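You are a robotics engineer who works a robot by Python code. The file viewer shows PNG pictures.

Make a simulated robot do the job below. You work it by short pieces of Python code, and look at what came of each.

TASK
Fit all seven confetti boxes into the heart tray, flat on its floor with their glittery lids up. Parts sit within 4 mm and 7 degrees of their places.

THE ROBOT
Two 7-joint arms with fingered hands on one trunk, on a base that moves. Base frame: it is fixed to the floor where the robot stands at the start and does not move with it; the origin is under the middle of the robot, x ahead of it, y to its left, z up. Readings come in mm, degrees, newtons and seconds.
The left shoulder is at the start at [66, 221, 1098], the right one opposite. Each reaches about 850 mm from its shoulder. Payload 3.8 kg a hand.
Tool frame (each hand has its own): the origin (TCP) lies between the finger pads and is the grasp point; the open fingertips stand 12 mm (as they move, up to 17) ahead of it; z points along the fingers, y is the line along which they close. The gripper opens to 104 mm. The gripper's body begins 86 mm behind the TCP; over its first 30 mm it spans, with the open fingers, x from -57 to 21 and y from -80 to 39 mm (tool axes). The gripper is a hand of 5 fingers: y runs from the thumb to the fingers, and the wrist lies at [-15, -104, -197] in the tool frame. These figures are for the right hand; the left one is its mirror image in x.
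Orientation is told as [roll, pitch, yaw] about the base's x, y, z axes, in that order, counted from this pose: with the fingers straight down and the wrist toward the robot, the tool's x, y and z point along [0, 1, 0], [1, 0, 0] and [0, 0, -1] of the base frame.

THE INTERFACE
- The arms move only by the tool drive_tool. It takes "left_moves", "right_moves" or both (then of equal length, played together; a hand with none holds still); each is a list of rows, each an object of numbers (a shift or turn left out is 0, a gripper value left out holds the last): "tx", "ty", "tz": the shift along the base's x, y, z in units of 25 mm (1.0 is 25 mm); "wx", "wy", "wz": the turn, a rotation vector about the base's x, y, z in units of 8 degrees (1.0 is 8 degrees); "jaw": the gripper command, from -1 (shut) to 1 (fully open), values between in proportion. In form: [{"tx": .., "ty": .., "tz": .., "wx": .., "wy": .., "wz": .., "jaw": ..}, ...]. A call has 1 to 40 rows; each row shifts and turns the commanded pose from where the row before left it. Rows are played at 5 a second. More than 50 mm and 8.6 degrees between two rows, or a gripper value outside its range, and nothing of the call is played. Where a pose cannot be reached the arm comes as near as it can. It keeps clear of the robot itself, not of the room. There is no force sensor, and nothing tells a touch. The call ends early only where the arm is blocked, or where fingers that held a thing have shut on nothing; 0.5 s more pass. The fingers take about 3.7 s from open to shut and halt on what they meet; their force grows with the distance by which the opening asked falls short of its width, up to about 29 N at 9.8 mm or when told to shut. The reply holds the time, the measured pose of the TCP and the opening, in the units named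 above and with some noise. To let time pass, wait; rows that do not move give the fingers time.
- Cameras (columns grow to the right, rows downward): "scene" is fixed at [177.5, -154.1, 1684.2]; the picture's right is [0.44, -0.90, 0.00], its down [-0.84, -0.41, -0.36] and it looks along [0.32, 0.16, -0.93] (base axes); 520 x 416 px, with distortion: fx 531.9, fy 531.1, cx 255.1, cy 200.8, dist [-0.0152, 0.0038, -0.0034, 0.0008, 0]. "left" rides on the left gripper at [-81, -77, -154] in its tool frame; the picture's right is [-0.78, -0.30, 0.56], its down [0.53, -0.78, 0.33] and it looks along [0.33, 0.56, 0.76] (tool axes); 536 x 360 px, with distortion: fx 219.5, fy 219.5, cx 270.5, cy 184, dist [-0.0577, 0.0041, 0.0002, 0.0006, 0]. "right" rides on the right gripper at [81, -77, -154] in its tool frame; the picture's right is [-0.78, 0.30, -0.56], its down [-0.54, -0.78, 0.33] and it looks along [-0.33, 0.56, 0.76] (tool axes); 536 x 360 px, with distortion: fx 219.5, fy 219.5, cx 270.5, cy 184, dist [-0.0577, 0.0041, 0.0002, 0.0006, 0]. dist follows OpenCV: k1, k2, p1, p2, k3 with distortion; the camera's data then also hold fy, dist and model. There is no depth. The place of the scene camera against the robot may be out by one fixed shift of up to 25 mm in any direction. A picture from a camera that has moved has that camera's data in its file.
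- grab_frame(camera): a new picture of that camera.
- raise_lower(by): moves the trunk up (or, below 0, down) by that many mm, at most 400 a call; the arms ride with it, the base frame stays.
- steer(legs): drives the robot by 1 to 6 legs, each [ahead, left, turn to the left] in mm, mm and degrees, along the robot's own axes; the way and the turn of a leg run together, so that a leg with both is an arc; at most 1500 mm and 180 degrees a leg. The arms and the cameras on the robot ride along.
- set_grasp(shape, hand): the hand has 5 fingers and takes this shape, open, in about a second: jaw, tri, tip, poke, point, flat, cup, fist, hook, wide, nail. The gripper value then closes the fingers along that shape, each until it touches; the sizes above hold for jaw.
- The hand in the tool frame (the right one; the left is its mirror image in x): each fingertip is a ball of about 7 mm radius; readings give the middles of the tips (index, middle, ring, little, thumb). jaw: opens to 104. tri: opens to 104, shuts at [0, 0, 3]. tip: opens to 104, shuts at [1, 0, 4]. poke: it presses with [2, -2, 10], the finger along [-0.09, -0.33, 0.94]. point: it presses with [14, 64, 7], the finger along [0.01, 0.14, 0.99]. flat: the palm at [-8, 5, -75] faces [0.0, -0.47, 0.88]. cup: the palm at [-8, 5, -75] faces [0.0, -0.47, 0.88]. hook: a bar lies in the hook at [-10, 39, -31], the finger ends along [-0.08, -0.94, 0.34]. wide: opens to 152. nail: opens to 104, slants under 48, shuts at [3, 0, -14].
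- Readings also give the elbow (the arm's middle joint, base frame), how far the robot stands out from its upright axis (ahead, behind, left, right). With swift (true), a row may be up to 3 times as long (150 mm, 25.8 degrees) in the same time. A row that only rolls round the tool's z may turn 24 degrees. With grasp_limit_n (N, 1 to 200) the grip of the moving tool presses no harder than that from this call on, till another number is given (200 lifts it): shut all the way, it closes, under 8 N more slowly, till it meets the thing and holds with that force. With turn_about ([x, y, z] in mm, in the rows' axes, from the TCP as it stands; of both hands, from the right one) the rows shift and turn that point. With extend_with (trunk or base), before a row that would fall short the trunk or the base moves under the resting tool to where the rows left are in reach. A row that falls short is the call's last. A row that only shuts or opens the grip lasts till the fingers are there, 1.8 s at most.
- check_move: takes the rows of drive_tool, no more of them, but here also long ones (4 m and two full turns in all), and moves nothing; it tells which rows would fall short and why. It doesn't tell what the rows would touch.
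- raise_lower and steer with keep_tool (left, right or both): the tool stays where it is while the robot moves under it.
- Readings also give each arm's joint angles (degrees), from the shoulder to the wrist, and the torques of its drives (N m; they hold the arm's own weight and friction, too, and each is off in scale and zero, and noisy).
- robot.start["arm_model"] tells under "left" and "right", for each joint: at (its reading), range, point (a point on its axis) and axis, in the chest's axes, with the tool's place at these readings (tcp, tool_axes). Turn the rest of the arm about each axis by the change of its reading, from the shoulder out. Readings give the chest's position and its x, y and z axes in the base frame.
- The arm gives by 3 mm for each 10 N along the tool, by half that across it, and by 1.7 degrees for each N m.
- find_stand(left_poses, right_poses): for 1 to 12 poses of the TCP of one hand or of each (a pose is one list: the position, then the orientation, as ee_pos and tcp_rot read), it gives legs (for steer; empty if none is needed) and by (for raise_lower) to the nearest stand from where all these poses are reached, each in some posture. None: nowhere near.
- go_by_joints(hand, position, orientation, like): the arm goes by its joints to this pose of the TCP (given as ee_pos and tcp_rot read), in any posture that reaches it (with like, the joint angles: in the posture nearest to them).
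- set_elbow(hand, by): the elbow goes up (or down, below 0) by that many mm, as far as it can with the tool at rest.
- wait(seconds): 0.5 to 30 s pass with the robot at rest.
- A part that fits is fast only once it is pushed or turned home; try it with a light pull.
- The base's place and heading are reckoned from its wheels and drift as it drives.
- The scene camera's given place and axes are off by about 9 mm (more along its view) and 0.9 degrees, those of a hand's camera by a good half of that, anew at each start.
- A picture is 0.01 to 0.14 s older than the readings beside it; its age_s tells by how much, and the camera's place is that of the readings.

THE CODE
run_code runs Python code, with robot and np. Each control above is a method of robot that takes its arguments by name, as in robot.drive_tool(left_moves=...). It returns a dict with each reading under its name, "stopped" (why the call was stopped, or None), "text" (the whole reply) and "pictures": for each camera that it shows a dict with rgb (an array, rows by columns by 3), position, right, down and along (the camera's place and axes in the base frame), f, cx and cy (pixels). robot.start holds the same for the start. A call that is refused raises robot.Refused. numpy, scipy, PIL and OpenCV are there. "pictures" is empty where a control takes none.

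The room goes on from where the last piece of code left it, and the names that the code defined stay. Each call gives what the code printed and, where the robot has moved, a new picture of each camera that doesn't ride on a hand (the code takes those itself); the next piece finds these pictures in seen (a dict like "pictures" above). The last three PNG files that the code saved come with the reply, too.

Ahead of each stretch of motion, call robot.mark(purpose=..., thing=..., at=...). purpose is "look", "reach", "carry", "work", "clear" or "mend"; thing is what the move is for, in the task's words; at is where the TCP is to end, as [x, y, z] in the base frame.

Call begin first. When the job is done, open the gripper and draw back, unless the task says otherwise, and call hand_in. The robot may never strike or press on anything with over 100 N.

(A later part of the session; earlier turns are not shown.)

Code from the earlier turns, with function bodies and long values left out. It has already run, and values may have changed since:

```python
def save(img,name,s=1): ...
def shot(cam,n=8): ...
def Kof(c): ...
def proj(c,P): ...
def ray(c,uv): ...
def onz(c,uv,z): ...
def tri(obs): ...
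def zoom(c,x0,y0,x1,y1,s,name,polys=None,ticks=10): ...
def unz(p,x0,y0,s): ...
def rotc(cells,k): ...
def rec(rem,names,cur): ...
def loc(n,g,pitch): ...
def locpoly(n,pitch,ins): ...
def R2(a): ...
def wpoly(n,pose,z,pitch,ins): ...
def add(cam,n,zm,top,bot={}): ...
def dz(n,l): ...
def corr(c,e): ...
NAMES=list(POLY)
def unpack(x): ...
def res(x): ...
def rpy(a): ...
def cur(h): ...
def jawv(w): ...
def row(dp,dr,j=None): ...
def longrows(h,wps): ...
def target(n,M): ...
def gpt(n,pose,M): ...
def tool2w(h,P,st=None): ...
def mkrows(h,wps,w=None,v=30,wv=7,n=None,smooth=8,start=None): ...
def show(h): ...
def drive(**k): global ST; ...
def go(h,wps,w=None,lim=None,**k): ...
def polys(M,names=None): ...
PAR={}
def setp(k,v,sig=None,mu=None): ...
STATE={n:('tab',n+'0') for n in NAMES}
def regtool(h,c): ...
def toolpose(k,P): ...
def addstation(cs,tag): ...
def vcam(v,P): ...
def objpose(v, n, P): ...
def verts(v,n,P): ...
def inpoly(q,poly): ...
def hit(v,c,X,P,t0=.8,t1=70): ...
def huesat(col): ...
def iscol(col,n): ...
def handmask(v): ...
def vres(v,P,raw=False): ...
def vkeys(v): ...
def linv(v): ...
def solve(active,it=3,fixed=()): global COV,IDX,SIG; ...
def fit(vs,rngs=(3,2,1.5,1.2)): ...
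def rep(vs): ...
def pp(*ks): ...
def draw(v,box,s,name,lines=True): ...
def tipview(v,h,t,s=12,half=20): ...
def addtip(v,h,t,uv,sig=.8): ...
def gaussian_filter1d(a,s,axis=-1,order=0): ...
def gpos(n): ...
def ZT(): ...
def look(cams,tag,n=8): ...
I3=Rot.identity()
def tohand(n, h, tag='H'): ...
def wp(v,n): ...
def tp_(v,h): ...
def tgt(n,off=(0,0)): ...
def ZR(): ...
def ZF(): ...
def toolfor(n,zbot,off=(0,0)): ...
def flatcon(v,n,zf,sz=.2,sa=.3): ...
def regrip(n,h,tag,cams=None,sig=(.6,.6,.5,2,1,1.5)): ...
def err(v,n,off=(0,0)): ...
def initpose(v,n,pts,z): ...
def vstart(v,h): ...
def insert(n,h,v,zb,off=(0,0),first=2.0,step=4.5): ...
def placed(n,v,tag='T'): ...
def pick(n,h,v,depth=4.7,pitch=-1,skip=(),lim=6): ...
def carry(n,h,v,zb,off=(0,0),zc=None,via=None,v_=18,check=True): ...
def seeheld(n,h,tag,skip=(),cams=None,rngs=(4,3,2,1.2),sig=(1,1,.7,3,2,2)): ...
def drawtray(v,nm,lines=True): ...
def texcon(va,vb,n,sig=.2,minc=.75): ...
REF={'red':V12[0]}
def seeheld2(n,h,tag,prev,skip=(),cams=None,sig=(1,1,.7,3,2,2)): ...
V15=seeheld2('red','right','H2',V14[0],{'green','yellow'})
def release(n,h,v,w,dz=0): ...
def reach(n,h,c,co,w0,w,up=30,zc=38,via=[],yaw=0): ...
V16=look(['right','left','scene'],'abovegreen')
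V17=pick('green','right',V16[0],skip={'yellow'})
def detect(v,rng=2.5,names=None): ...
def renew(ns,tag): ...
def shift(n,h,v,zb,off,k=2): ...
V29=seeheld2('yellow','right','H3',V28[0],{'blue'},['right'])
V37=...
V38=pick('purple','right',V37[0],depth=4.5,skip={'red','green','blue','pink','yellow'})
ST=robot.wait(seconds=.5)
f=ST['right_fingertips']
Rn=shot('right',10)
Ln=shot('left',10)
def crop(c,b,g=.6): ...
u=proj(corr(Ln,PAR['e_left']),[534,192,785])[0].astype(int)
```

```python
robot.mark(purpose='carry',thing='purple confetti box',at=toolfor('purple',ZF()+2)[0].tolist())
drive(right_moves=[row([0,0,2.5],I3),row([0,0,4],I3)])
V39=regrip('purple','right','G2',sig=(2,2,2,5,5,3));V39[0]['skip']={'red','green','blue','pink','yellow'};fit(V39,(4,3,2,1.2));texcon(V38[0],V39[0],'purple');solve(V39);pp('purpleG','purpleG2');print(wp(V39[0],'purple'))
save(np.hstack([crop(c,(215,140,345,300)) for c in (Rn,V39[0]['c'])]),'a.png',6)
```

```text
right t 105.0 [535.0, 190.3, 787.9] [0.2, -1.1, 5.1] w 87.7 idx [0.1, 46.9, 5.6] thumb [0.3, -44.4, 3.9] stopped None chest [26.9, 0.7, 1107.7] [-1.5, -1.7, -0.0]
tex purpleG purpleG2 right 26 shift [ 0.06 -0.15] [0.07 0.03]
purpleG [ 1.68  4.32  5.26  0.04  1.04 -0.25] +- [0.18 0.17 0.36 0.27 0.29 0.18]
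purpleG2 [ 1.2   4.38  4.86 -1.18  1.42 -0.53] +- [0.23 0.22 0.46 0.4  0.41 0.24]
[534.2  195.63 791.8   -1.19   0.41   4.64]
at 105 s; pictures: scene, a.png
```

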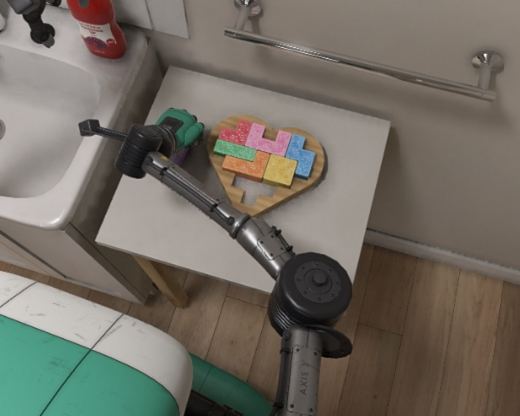

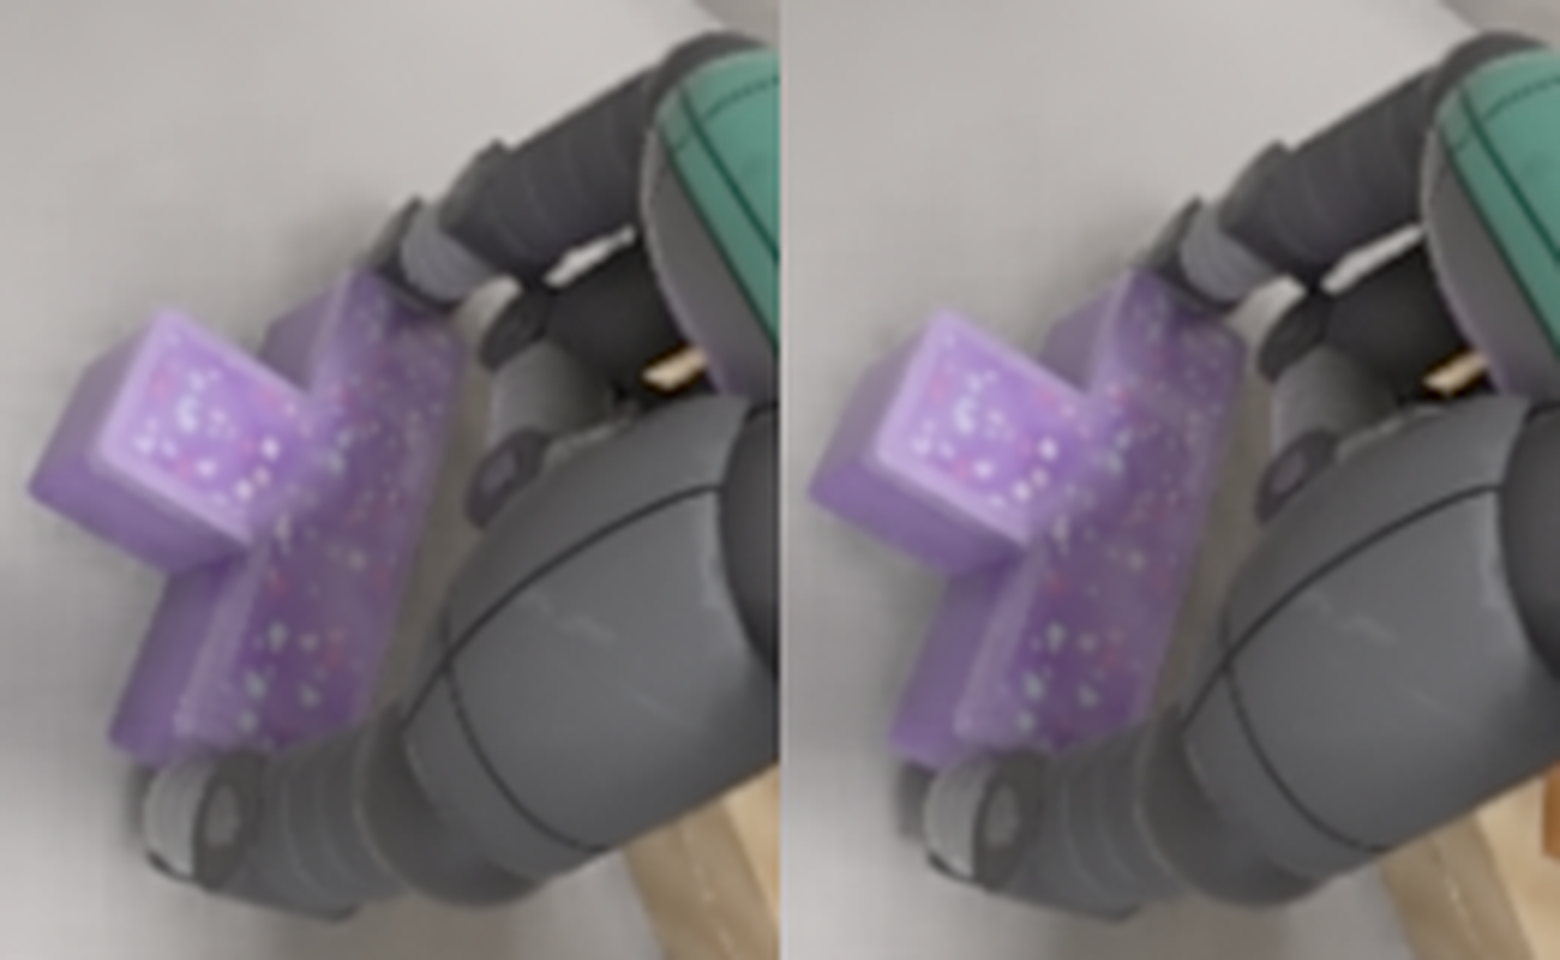

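```python
if carry('purple','right',V39[0],ZR()+5,(-5.5,0),v_=16):
    V40=seeheld2('purple','right','H1',V39[0],{'red','pink'},['right','left','scene'],sig=(1,1,1,4,2,2))
```

```text
23 every row is in reach
right t 110.1 [520.8, 22.9, 816.6] [1.2, -1.9, 99.6] w 87.7 idx [0.3, 46.4, 6.5] thumb [0.3, -44.4, 3.9] stopped None chest [28.3, 0.0, 1105.4] [-1.5, -1.7, -0.0]
tex purpleG2 purpleH1 right 26 shift [-0.05 -0.34] [0.07 0.09]
tex redH2 purpleH1 left 4 shift [-0.57 -0.25] [0.13 0.07]
tex redH2 purpleH1 scene 19 shift [-0.23 -0.2 ] [0.13 0.25]
purpleH1 right {'blue': (27, 0.25), 'purple': (41, 0.17), 'yellow': (9, 0.11)}
purpleH1 left {'tray': (26, 0.07), 'blue': (10, 0.11), 'purple': (16, 0.18), 'orange': (13, 0.22), 'green': (7, 0.11)}
purpleH1 scene {'tray': (4, 0.08), 'purple': (16, 0.54), 'orange': (2, 0.05), 'yellow': (4, 0.32), 'green': (5, 0.11)}
purpleG2 [ 1.19  4.62  4.92 -1.39  1.46 -0.72] +- [0.19 0.18 0.4  0.33 0.34 0.19]
purpleH1 [ 0.96  4.82  5.3  -1.65  1.67 -0.86] +- [0.18 0.17 0.39 0.35 0.37 0.19]
purple top err (tray ahead,left) [-5.55 -0.81] bottom [-5.36 -0.75] yaw -0.38 tilt [-0.41 -0.12] bottom over floor 17.85 over rim 5.51
tool [520.95  23.23 815.91   1.21  -1.81  99.5 ]
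at 110 s; pictures: scene, a.png, b.png, c.png
```

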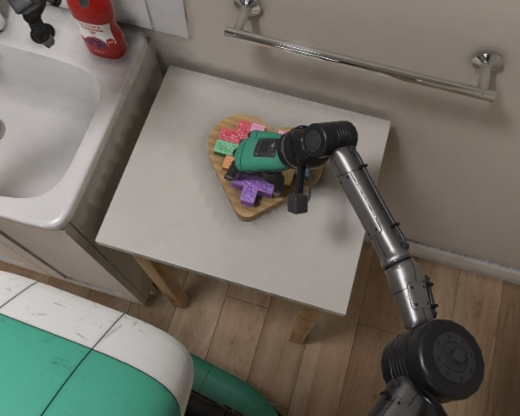

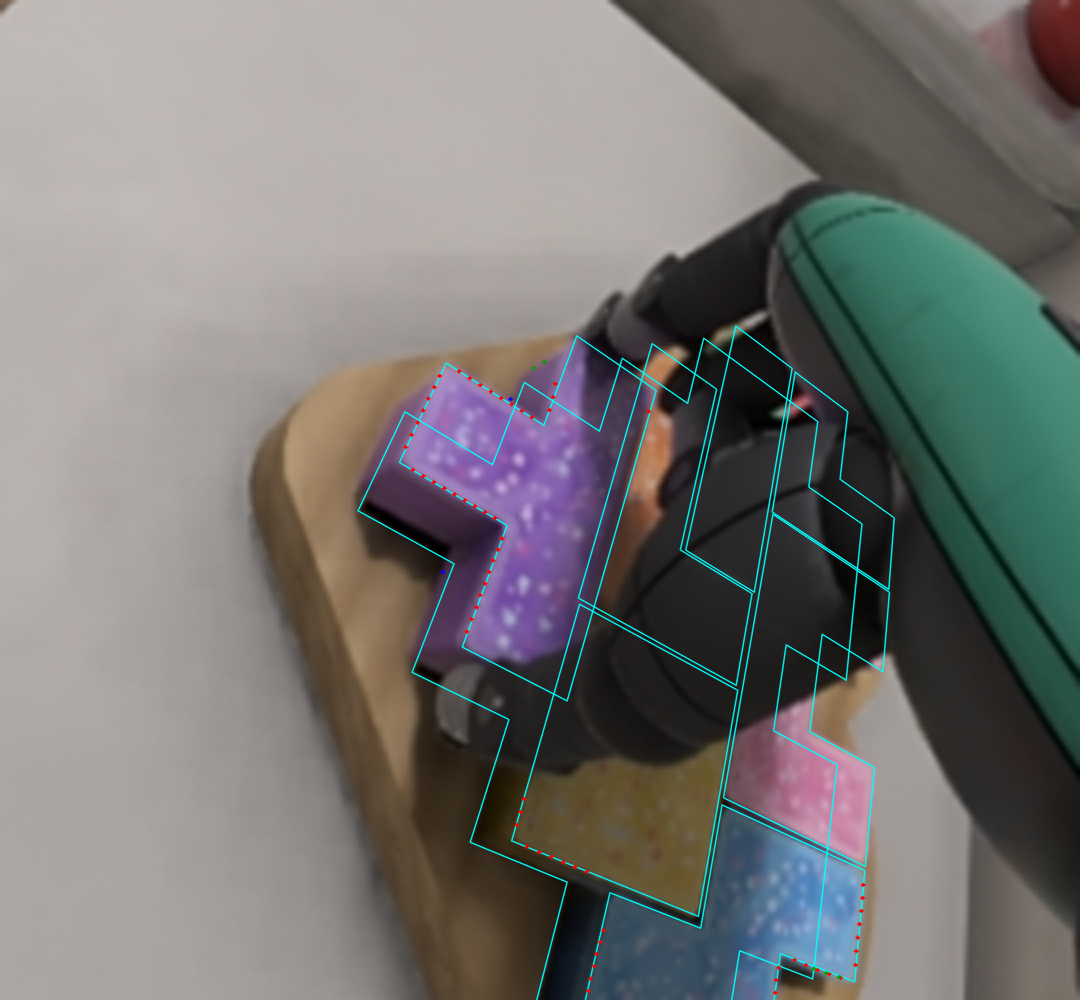

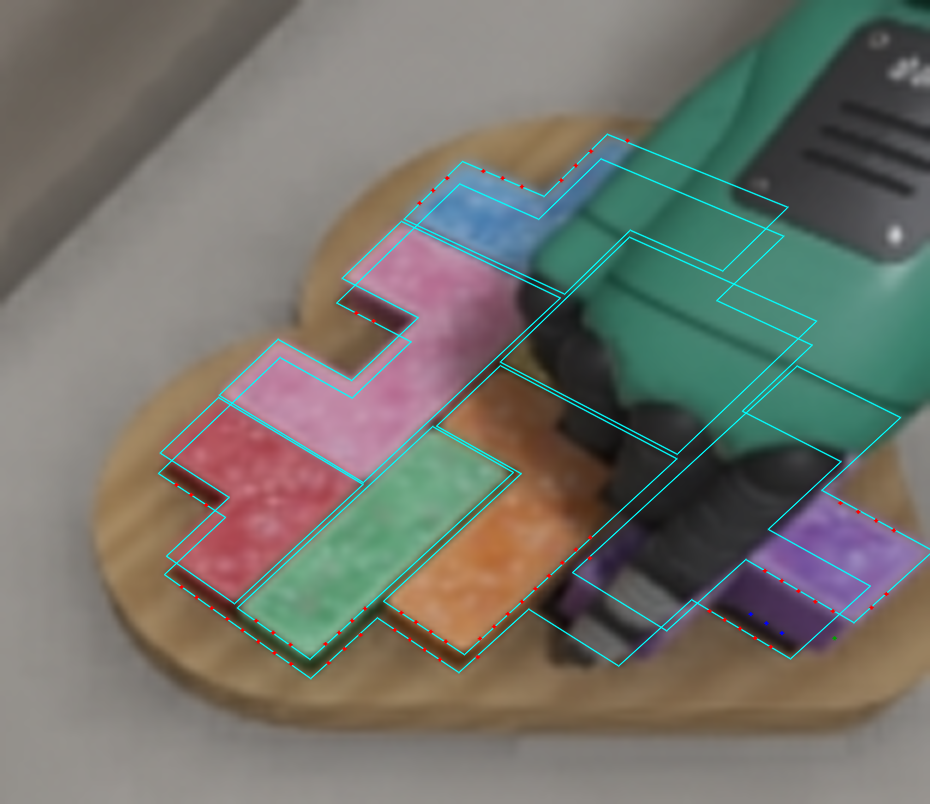

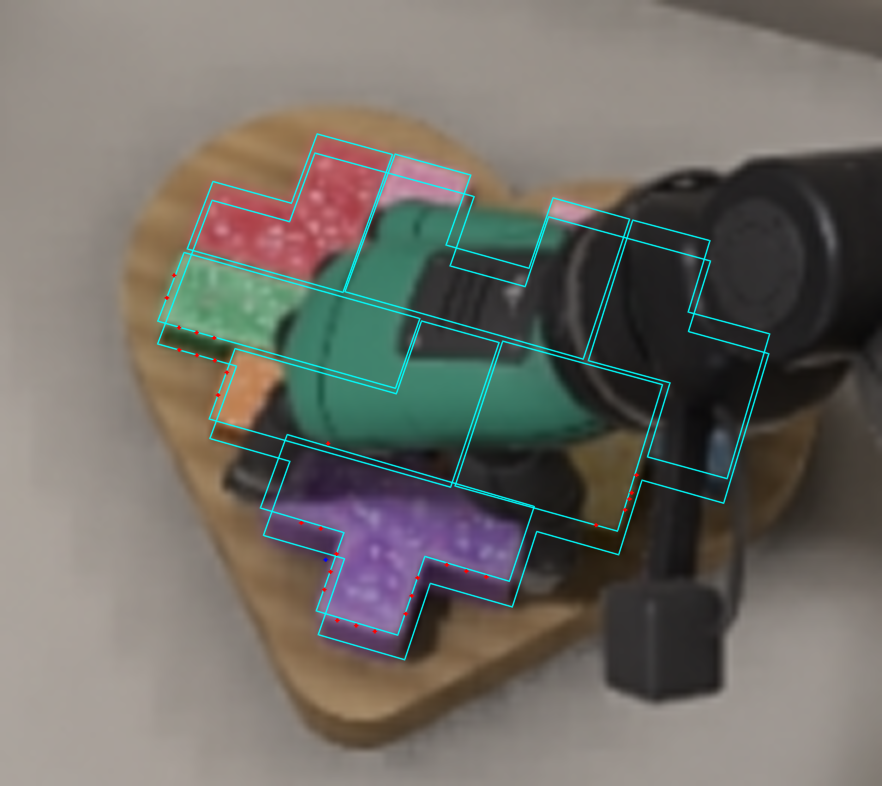

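```python
import linecache
src=None
for k in list(linecache.cache):
    L=''.join(linecache.getlines(k))
    if 'def detect(v,rng=2.5,names=None):\n    P=PAR' in L and 'def vres' in L: src=L[L.index('def detect(v,rng=2.5,names=None):\n    P=PAR'):L.index('def vres')];break
src=src.replace('def detect','def _detect').replace("if (Q[:,2]<30).any() or np.abs(Q[:,:2]/Q[:,2:]).max()>2.2: continue","badv=(Q[:,2]<30)|(np.abs(Q[:,:2]/Q[:,2:]).max(1)>2.5)").replace('if l<6.5: continue','if l<6.5 or badv[a] or badv[b]: continue');exec(src,globals())
for v in V40: v['skip']=set()
for n in ('yellow','pink'): texcon(V29[0],V40[0],n,.3)
fit(V40,(1.5,1.2));rep(V40);err(V40[0],'purple')
shift('purple','right',V40[0],ZR()+2.6,(.4,0))
renew(('orange',),'T9')
V41=seeheld2('purple','right','H2',V40[0],set(),['right','left','scene'],sig=(.5,.5,.4,1.5,1,1));err(V41[0],'orange')
```

```text
tex yellowH3 purpleH1 right 5 shift [0.17 0.16] [0.14 0.04]
tex yellowH3 purpleH1 right 11 shift [-0.22  0.31] [0.1  0.06]
purpleH1 right {'blue': (27, 0.23), 'purple': (42, 0.18), 'pink': (11, 0.33), 'yellow': (10, 0.12)}
purpleH1 left {'tray': (25, 0.07), 'blue': (10, 0.09), 'purple': (16, 0.17), 'orange': (13, 0.26), 'pink': (15, 0.08), 'red': (12, 0.1), 'green': (7, 0.11)}
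purpleH1 scene {'tray': (4, 0.08), 'purple': (16, 0.55), 'orange': (2, 0.06), 'pink': (6, 0.1), 'yellow': (4, 0.31), 'red': (10, 0.2), 'green': (5, 0.12)}
purple top err (tray ahead,left) [-5.51 -0.81] bottom [-5.29 -0.69] yaw -0.37 tilt [-0.48 -0.28] bottom over floor 17.80 over rim 5.46
delta [ 5.67  1.73 -2.89] [0.49 0.27 0.36]
right t 110.8 [527.1, 26.6, 813.8] [1.8, -1.7, 100.1] w 87.7 idx [0.3, 46.4, 6.5] thumb [0.3, -44.4, 3.9] stopped None chest [28.2, 0.0, 1105.9] [-1.5, -1.7, -0.0]
tex purpleH1 purpleH2 right 30 shift [-0.04 -0.17] [0.12 0.11]
tex redH2 purpleH2 left 4 shift [-0.61 -0.45] [0.12 0.07]
tex redH2 purpleH2 scene 21 shift [-0.21 -0.37] [0.16 0.19]
purpleH2 right {'tray': (24, 0.16), 'blue': (28, 0.29), 'purple': (44, 0.12), 'pink': (13, 0.14), 'yellow': (4, 0.22)}
purpleH2 left {'tray': (34, 0.12), 'blue': (6, 0.12), 'purple': (18, 0.19), 'orange': (8, 0.08), 'pink': (15, 0.07), 'red': (12, 0.13), 'green': (7, 0.1)}
purpleH2 scene {'tray': (15, 0.14), 'blue': (2, 0.15), 'purple': (16, 0.33), 'orange': (2, 0.13), 'pink': (2, 0.09), 'yellow': (3, 0.42), 'red': (10, 0.23), 'green': (5, 0.12)}
purpleH1 [ 1.09  4.74  5.14 -1.79  1.58 -0.87] +- [0.16 0.15 0.36 0.3  0.3  0.16]
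purpleH2 [ 1.1   4.75  5.1  -1.52  1.42 -0.86] +- [0.16 0.15 0.36 0.33 0.33 0.17]
purple top err (tray ahead,left) [0.93 0.  ] bottom [0.85 0.12] yaw 0.13 tilt [ 0.18 -0.27] bottom over floor 15.20 over rim 2.85
tool [527.17  24.88 813.4    1.67  -1.72 100.  ]
orange top err (tray ahead,left) [-0.43  0.47] bottom [-0.43  0.47] yaw 0.00 tilt [0. 0.] bottom over floor 0.00 over rim -12.34
at 111 s; pictures: scene, a.png, b.png, c.png
```

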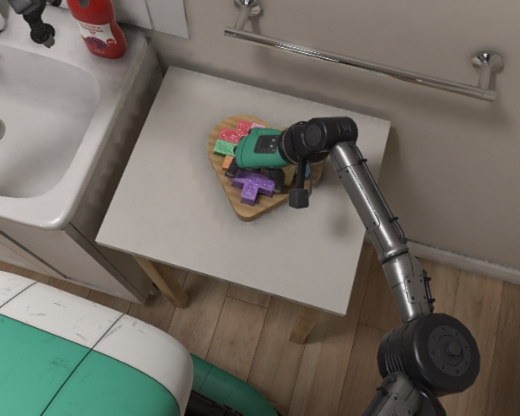

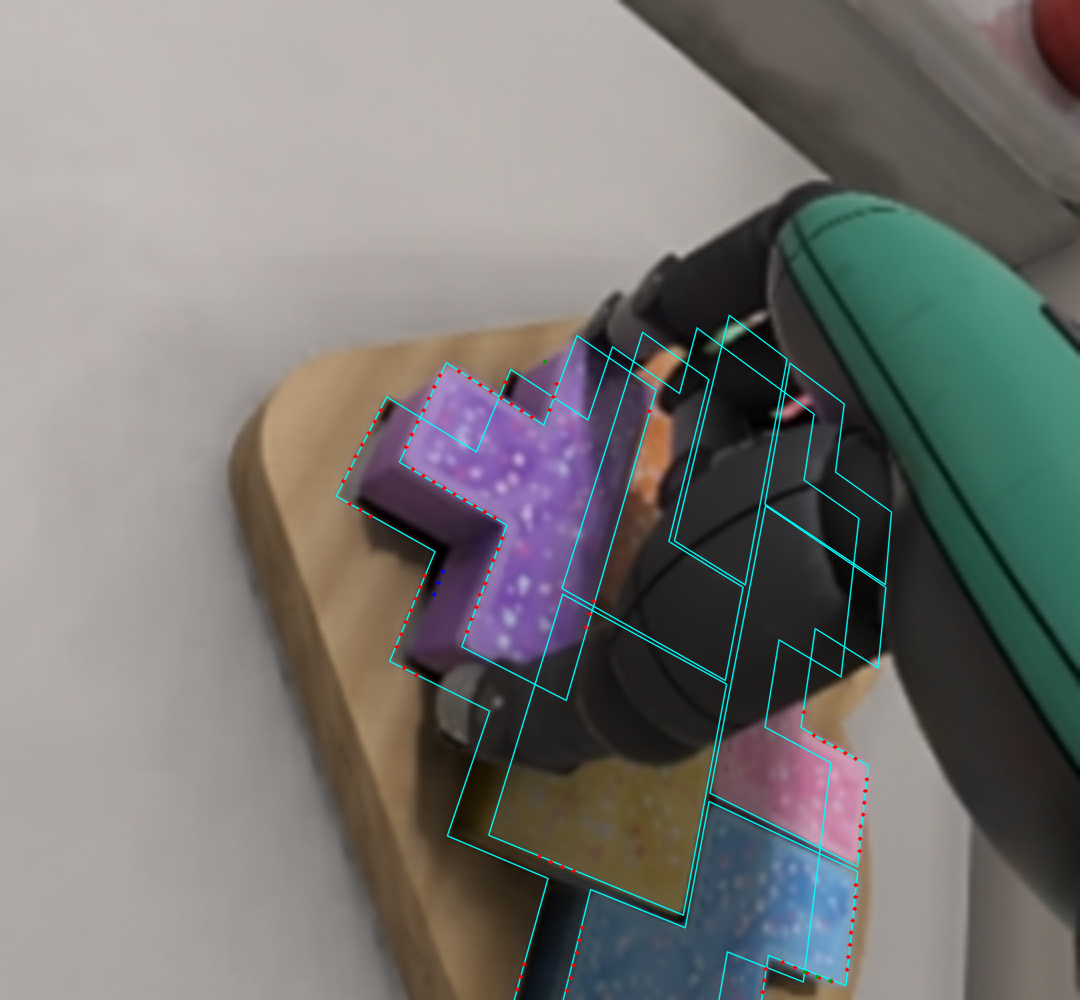

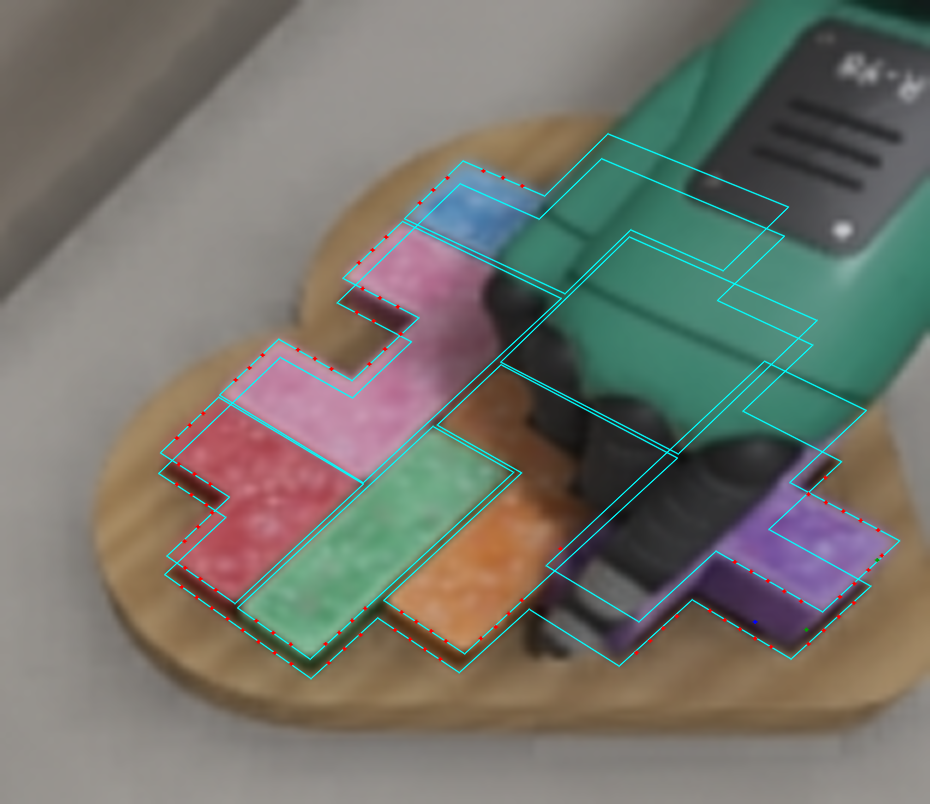

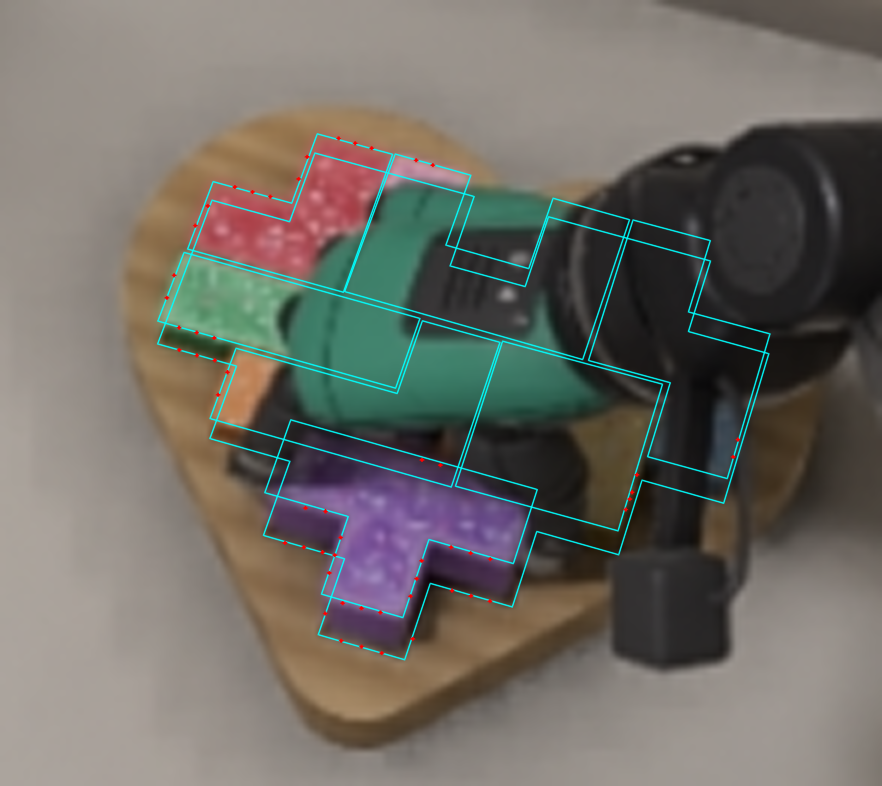

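```python
drive(right_moves=[row([-.7,-.1,-1.8],I3)]+[row([0,0,-d],I3) for d in (3.5,3.5,2)])
V42=seeheld2('purple','right','H3',V41[0],set(),['right','left','scene'],sig=(1,1,1,3,2,1.5))
```

```text
right t 111.9 [526.4, 26.8, 803.7] [1.8, -1.7, 100.1] w 88.1 idx [0.3, 46.4, 6.5] thumb [-0.4, -45.0, 4.2] stopped None chest [28.2, 0.1, 1105.9] [-1.5, -1.7, -0.0]
tex purpleH2 purpleH3 right 30 shift [0.   0.01] [0.13 0.05]
tex redH2 purpleH3 left 4 shift [-0.67 -0.24] [0.15 0.07]
tex redH2 purpleH3 scene 19 shift [-0.26 -0.16] [0.14 0.27]
purpleH3 right {'tray': (23, 0.1), 'blue': (26, 0.35), 'purple': (43, 0.15), 'orange': (2, 0.1), 'pink': (14, 0.12), 'yellow': (2, 0.32)}
purpleH3 left {'tray': (28, 0.11), 'blue': (9, 0.08), 'purple': (17, 0.23), 'orange': (8, 0.13), 'pink': (15, 0.05), 'red': (12, 0.12), 'green': (7, 0.07)}
purpleH3 scene {'tray': (13, 0.07), 'purple': (16, 0.23), 'orange': (3, 0.15), 'pink': (6, 0.09), 'yellow': (3, 0.35), 'red': (10, 0.22), 'green': (5, 0.13)}
purpleH2 [ 1.17  4.79  5.   -1.47  1.54 -0.9 ] +- [0.15 0.14 0.35 0.29 0.29 0.15]
purpleH3 [ 0.81  4.88  4.82 -2.93  0.93 -0.83] +- [0.16 0.15 0.36 0.35 0.34 0.17]
purple top err (tray ahead,left) [-0.04  0.26] bottom [0.48 0.57] yaw 0.12 tilt [-1.15 -0.69] bottom over floor 4.04 over rim -8.30
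tool [526.27  25.34 802.52   1.76  -1.65  99.98]
at 112 s; pictures: scene, a.png, b.png, c.png
```

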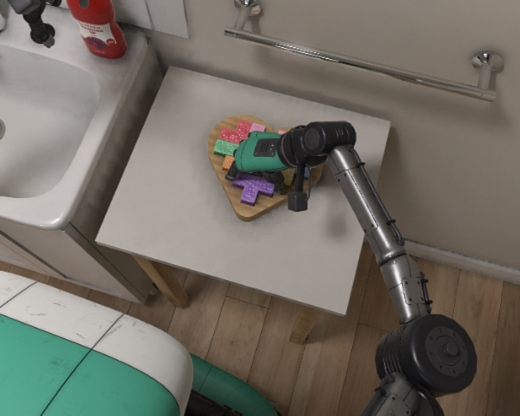

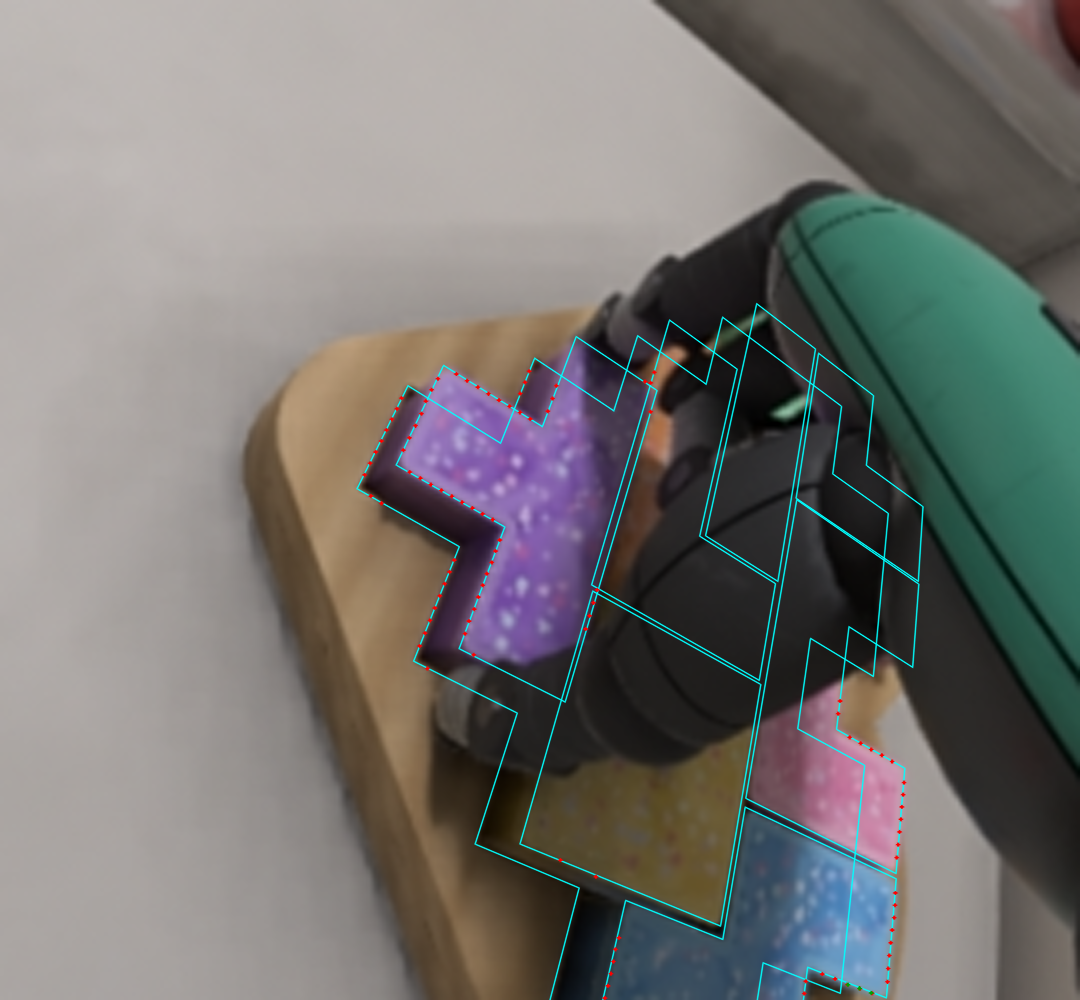

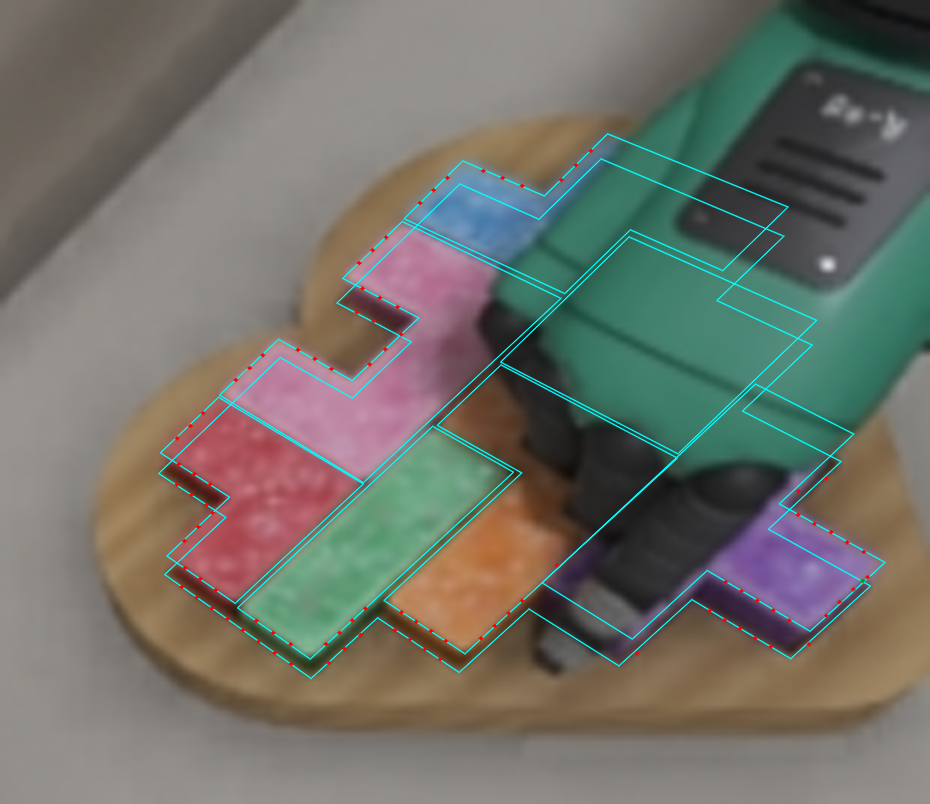

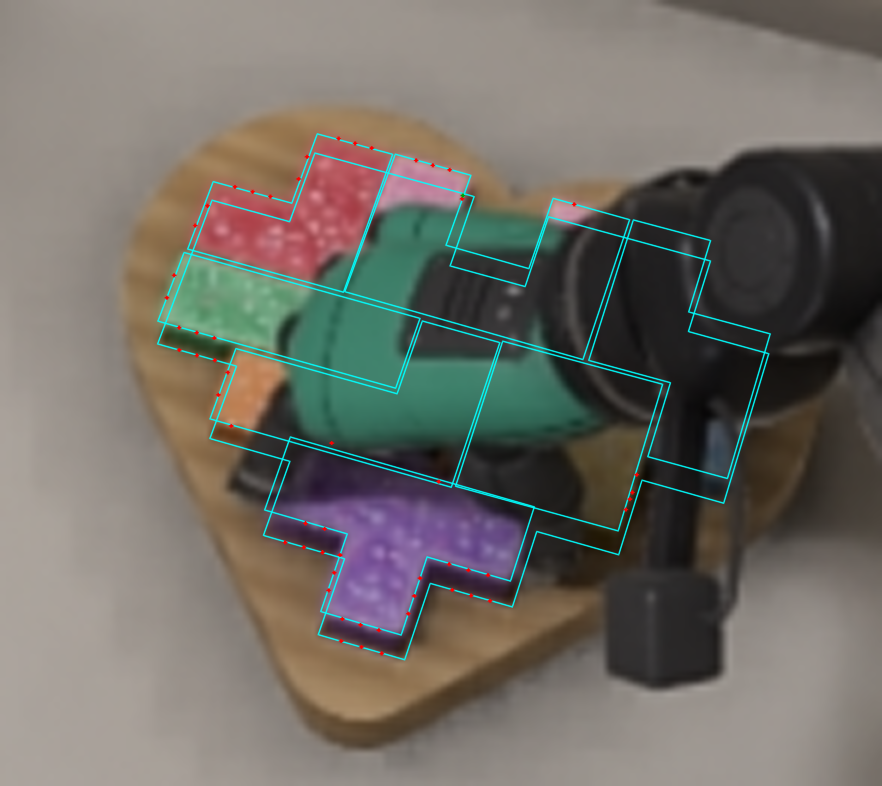

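```python
c,co=vstart(V42[0],'right')
robot.mark(purpose='clear',thing='purple confetti box',at=[470,-130,930])
drive(right_moves=[dict(jaw=1)]);placed('purple',V42[0])
V43=look(['right','left','scene'],'purplereleased');fit(V43);rep(V43);err(V43[0],'purple')
draw(V43[0],(130,100,400,350),4,'a.png')
rr=mkrows('right',[(c+[0,0,40],co),([470,-130,930],[0,0,45])],v=24,smooth=8,start=(c,co))
print(len(rr),robot.check_move(right_moves=rr)['text'])
```

```text
right t 114.1 [526.3, 26.8, 803.9] [1.8, -1.7, 100.1] w 94.6 idx [-0.2, 54.4, 4.0] thumb [0.6, -59.2, 1.2] stopped None chest [28.2, 0.1, 1105.9] [-1.5, -1.7, -0.0]
purplereleased right {'tray': (26, 0.09), 'blue': (26, 0.3), 'purple': (44, 0.12), 'orange': (4, 0.12), 'pink': (14, 0.15), 'yellow': (2, 0.05)}
purplereleased left {'tray': (28, 0.13), 'blue': (9, 0.06), 'purple': (15, 0.22), 'orange': (7, 0.11), 'pink': (15, 0.06), 'red': (12, 0.1), 'green': (7, 0.07)}
purplereleased scene {'tray': (16, 0.09), 'purple': (16, 0.17), 'orange': (2, 0.17), 'pink': (6, 0.08), 'yellow': (2, 0.48), 'red': (10, 0.24), 'green': (5, 0.12)}
purple top err (tray ahead,left) [ 0.25 -0.59] bottom [ 0.25 -0.59] yaw 0.32 tilt [0. 0.] bottom over floor 0.00 over rim -12.34
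12 every row is in reach
right fingertips at the last pose, as now bent (base frame): [[508.0, -91.0, 927.0], [473.0, -138.0, 979.0], [483.0, -152.0, 987.0], [490.0, -160.0, 993.0], [428.0, -171.0, 929.0]]
at 120 s; pictures: scene, a.png
```

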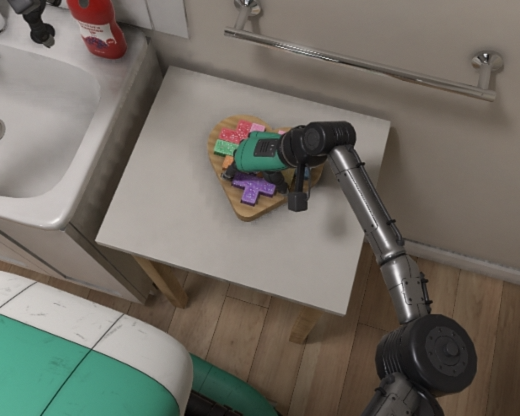

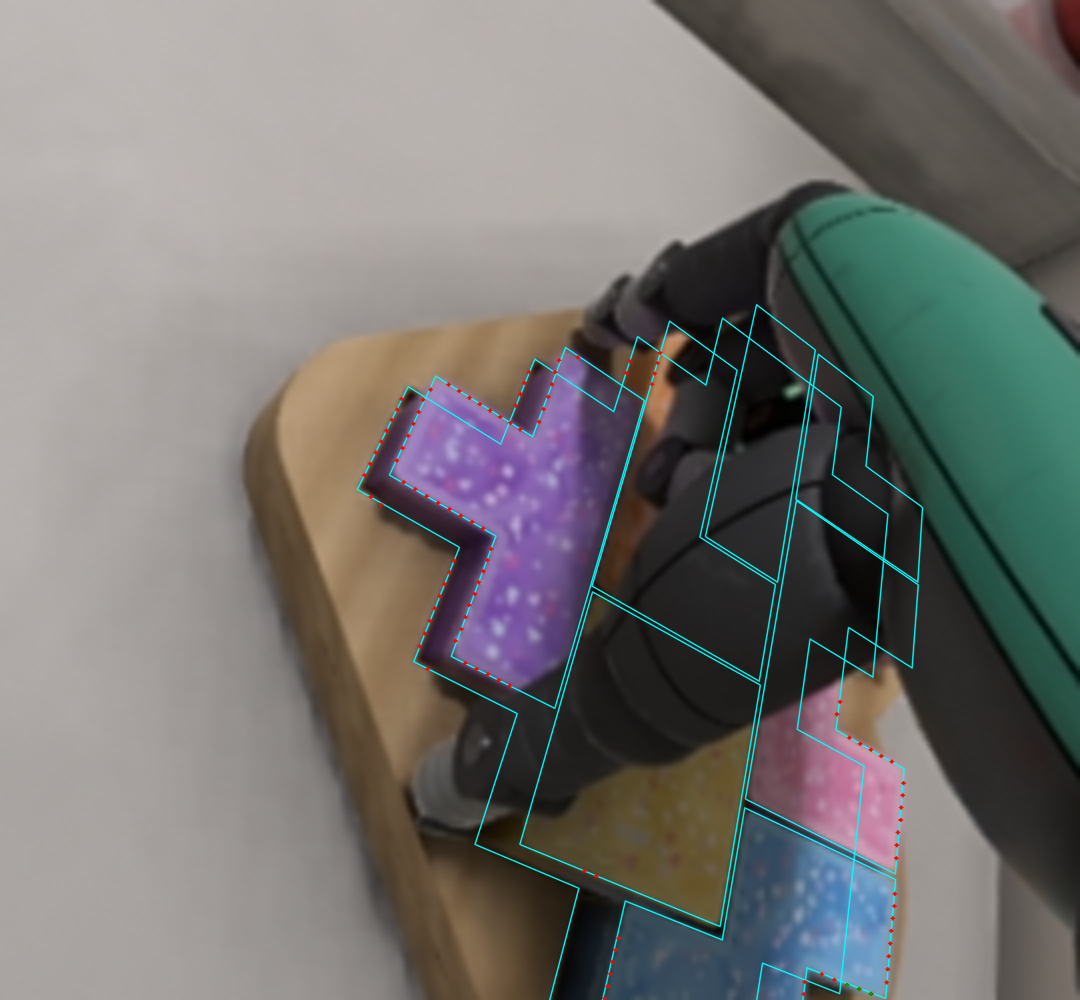

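```python
drive(right_moves=rr)
PIECES=[n for n in NAMES if n!='tray']
for n in PIECES:
    setp(n+'F',wp(V43[0],n),[3,3,4,4,4,3]);STATE[n]=('free',n+'F')
setp('trayF',PAR['tray0'],[3,3,2]);STATE['tray']=('tab','trayF')
V44=look(['right','left','scene'],'final',12);fit(V44)
REF['pink']=V16[0]
for n in PIECES:
    for v in V44: texcon(REF[n],v,n,.3)
solve(V44);rep(V44)
for n in PIECES: err(V44[0],n)
pp('tray0','trayF')
for v,nm in zip(V44,('a.png','b.png','c.png')): drawtray(v,nm,False)
```

```text
right t 124.8 [469.4, -129.0, 930.2] [0.1, 0.0, 44.9] w 94.6 idx [-0.2, 54.4, 4.0] thumb [0.6, -59.2, 1.2] stopped None chest [27.6, 0.0, 1108.4] [-1.5, -1.7, -0.0]
tex redH2 final right 31 shift [0.12 0.29] [0.3  0.23]
tex redH2 final left 36 shift [-0.2  -0.31] [0.21 0.19]
tex redH2 final scene 35 shift [ 0.05 -0.32] [0.19 0.18]
tex redH2 final right 34 shift [ 0.13 -0.49] [0.14 0.13]
tex redH2 final left 34 shift [-0.47 -0.15] [0.25 0.18]
tex redH2 final scene 34 shift [-0.34 -0.31] [0.17 0.18]
tex pinkH final right 35 shift [-0.45 -0.05] [0.25 0.35]
tex pinkH final left 35 shift [-0.27 -0.15] [0.21 0.25]
tex pinkH final scene 35 shift [-0.17  0.1 ] [0.12 0.22]
tex abovegreen final right 35 shift [-0.12 -0.1 ] [0.45 0.53]
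tex abovegreen final left 38 shift [-0.24 -0.39] [0.13 0.2 ]
tex abovegreen final scene 38 shift [-0.09 -0.52] [0.2  0.28]
tex aboveblue final right 44 shift [0.23 0.56] [0.22 0.15]
tex aboveblue final left 43 shift [-0.09  0.03] [0.21 0.19]
tex aboveblue final scene 44 shift [0.01 0.  ] [0.22 0.17]
tex abovered final right 16 shift [-0.77  0.03] [0.4 0.2]
tex abovered final left 20 shift [-0.35  0.39] [0.26 0.2 ]
tex abovered final scene 20 shift [-0.38 -0.01] [0.13 0.11]
tex abovegreen final right 21 shift [-0.26 -0.04] [0.41 0.46]
tex abovegreen final left 21 shift [-0.84  0.3 ] [0.2  0.29]
tex abovegreen final scene 21 shift [-0.72 -0.02] [0.22 0.33]
final right {'tray': (24, 0.28), 'blue': (11, 0.2), 'purple': (23, 0.14), 'orange': (6, 0.23), 'pink': (9, 0.11), 'yellow': (6, 0.35), 'red': (7, 0.61), 'green': (5, 0.09)}
final left {'tray': (35, 0.09), 'blue': (22, 0.14), 'purple': (32, 0.22), 'orange': (8, 0.04), 'pink': (15, 0.21), 'yellow': (8, 0.11), 'red': (12, 0.1), 'green': (6, 0.48)}
final scene {'tray': (39, 0.23), 'blue': (20, 0.11), 'purple': (19, 0.18), 'orange': (5, 0.19), 'pink': (14, 0.13), 'yellow': (6, 0.15), 'red': (10, 0.15), 'green': (5, 0.19)}
blue top err (tray ahead,left) [ 1.24 -1.12] bottom [ 1.09 -0.78] yaw 0.19 tilt [0.76 0.31] bottom over floor -0.74 over rim -13.08
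purple top err (tray ahead,left) [ 0.91 -1.64] bottom [ 1.16 -1.61] yaw 0.17 tilt [-0.56 -0.08] bottom over floor -0.68 over rim -13.02
orange top err (tray ahead,left) [0.18 0.33] bottom [-0.05  0.35] yaw 0.42 tilt [-0.52  0.04] bottom over floor -0.48 over rim -12.82
pink top err (tray ahead,left) [ 1.13 -0.8 ] bottom [ 1.05 -0.78] yaw -0.22 tilt [0.04 0.18] bottom over floor -0.73 over rim -13.07
yellow top err (tray ahead,left) [0.81 0.08] bottom [0.82 0.05] yaw 0.18 tilt [-0.06 -0.02] bottom over floor -0.61 over rim -12.95
red top err (tray ahead,left) [ 1.   -0.45] bottom [ 1.29 -0.39] yaw -0.04 tilt [ 0.12 -0.65] bottom over floor -0.52 over rim -12.86
green top err (tray ahead,left) [ 0.51 -0.57] bottom [-0.14 -0.64] yaw 0.35 tilt [1.44 0.13] bottom over floor -0.50 over rim -12.84
tray0 [566.6   32.16   9.05] +- [0.1  0.1  0.03]
trayF [566.36  32.9    9.03] +- [0.15 0.19 0.09]
at 131 s; pictures: scene, a.png, b.png, c.png
```

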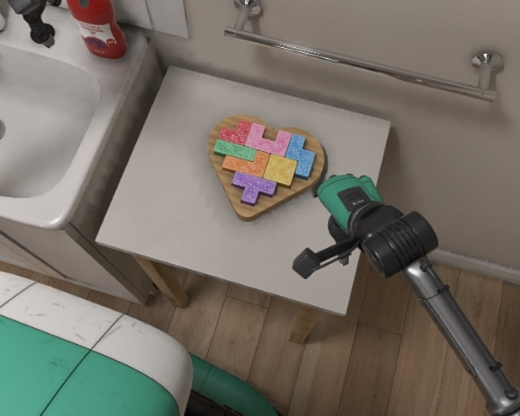

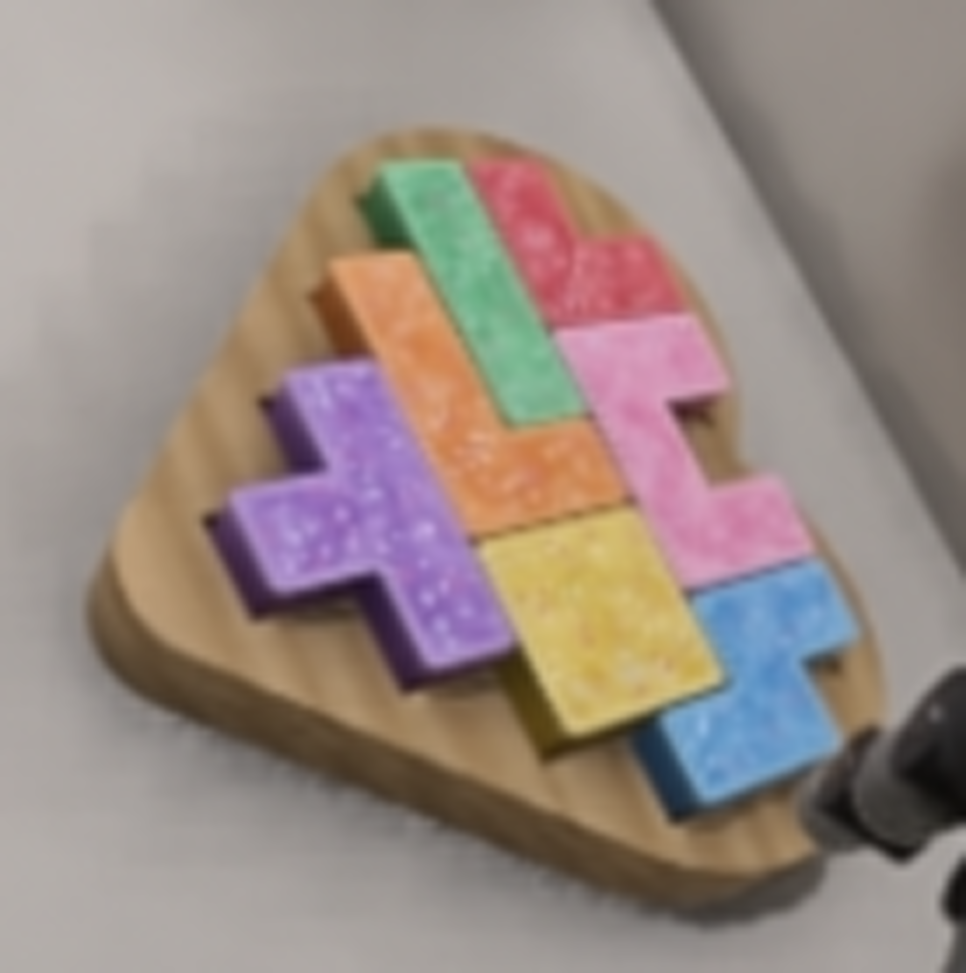

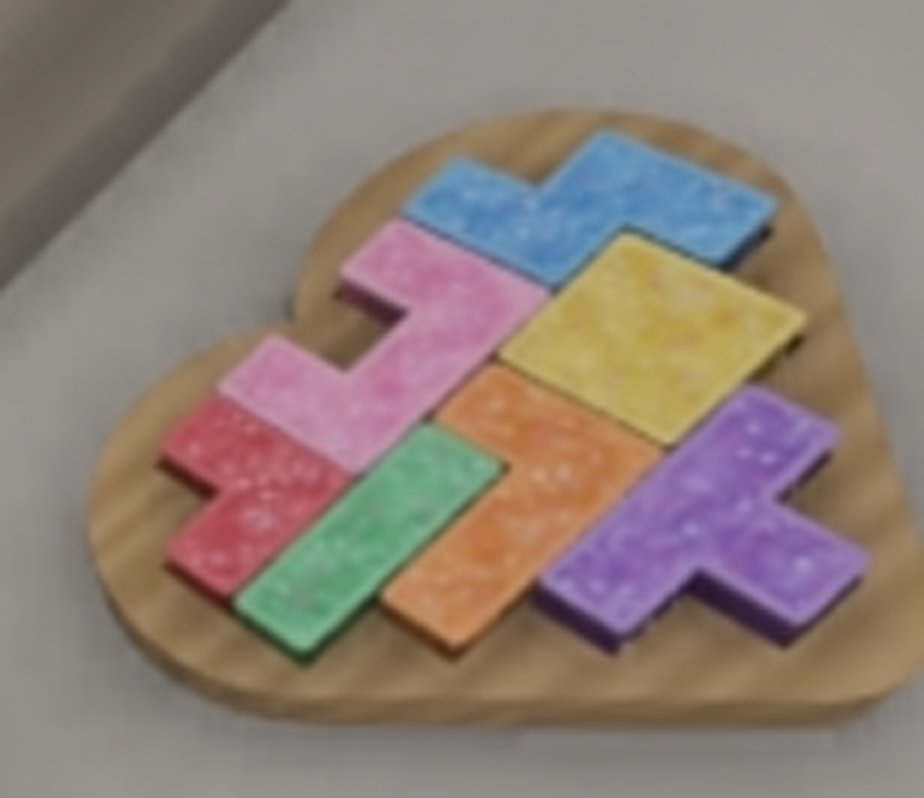

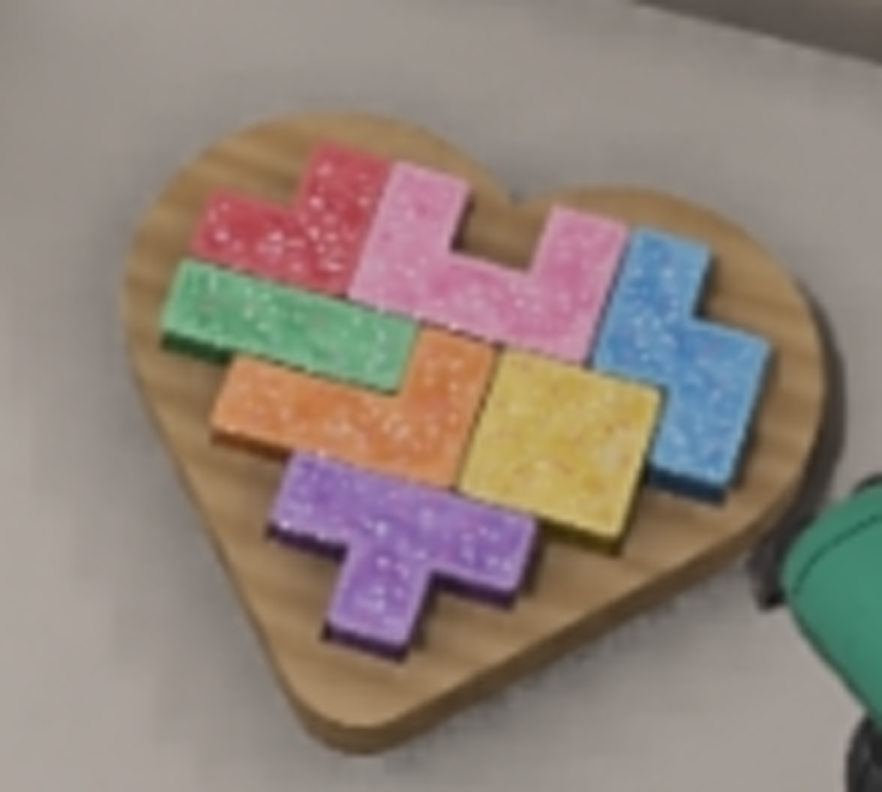

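Request:
hand_in()

```text
Handed in.
```

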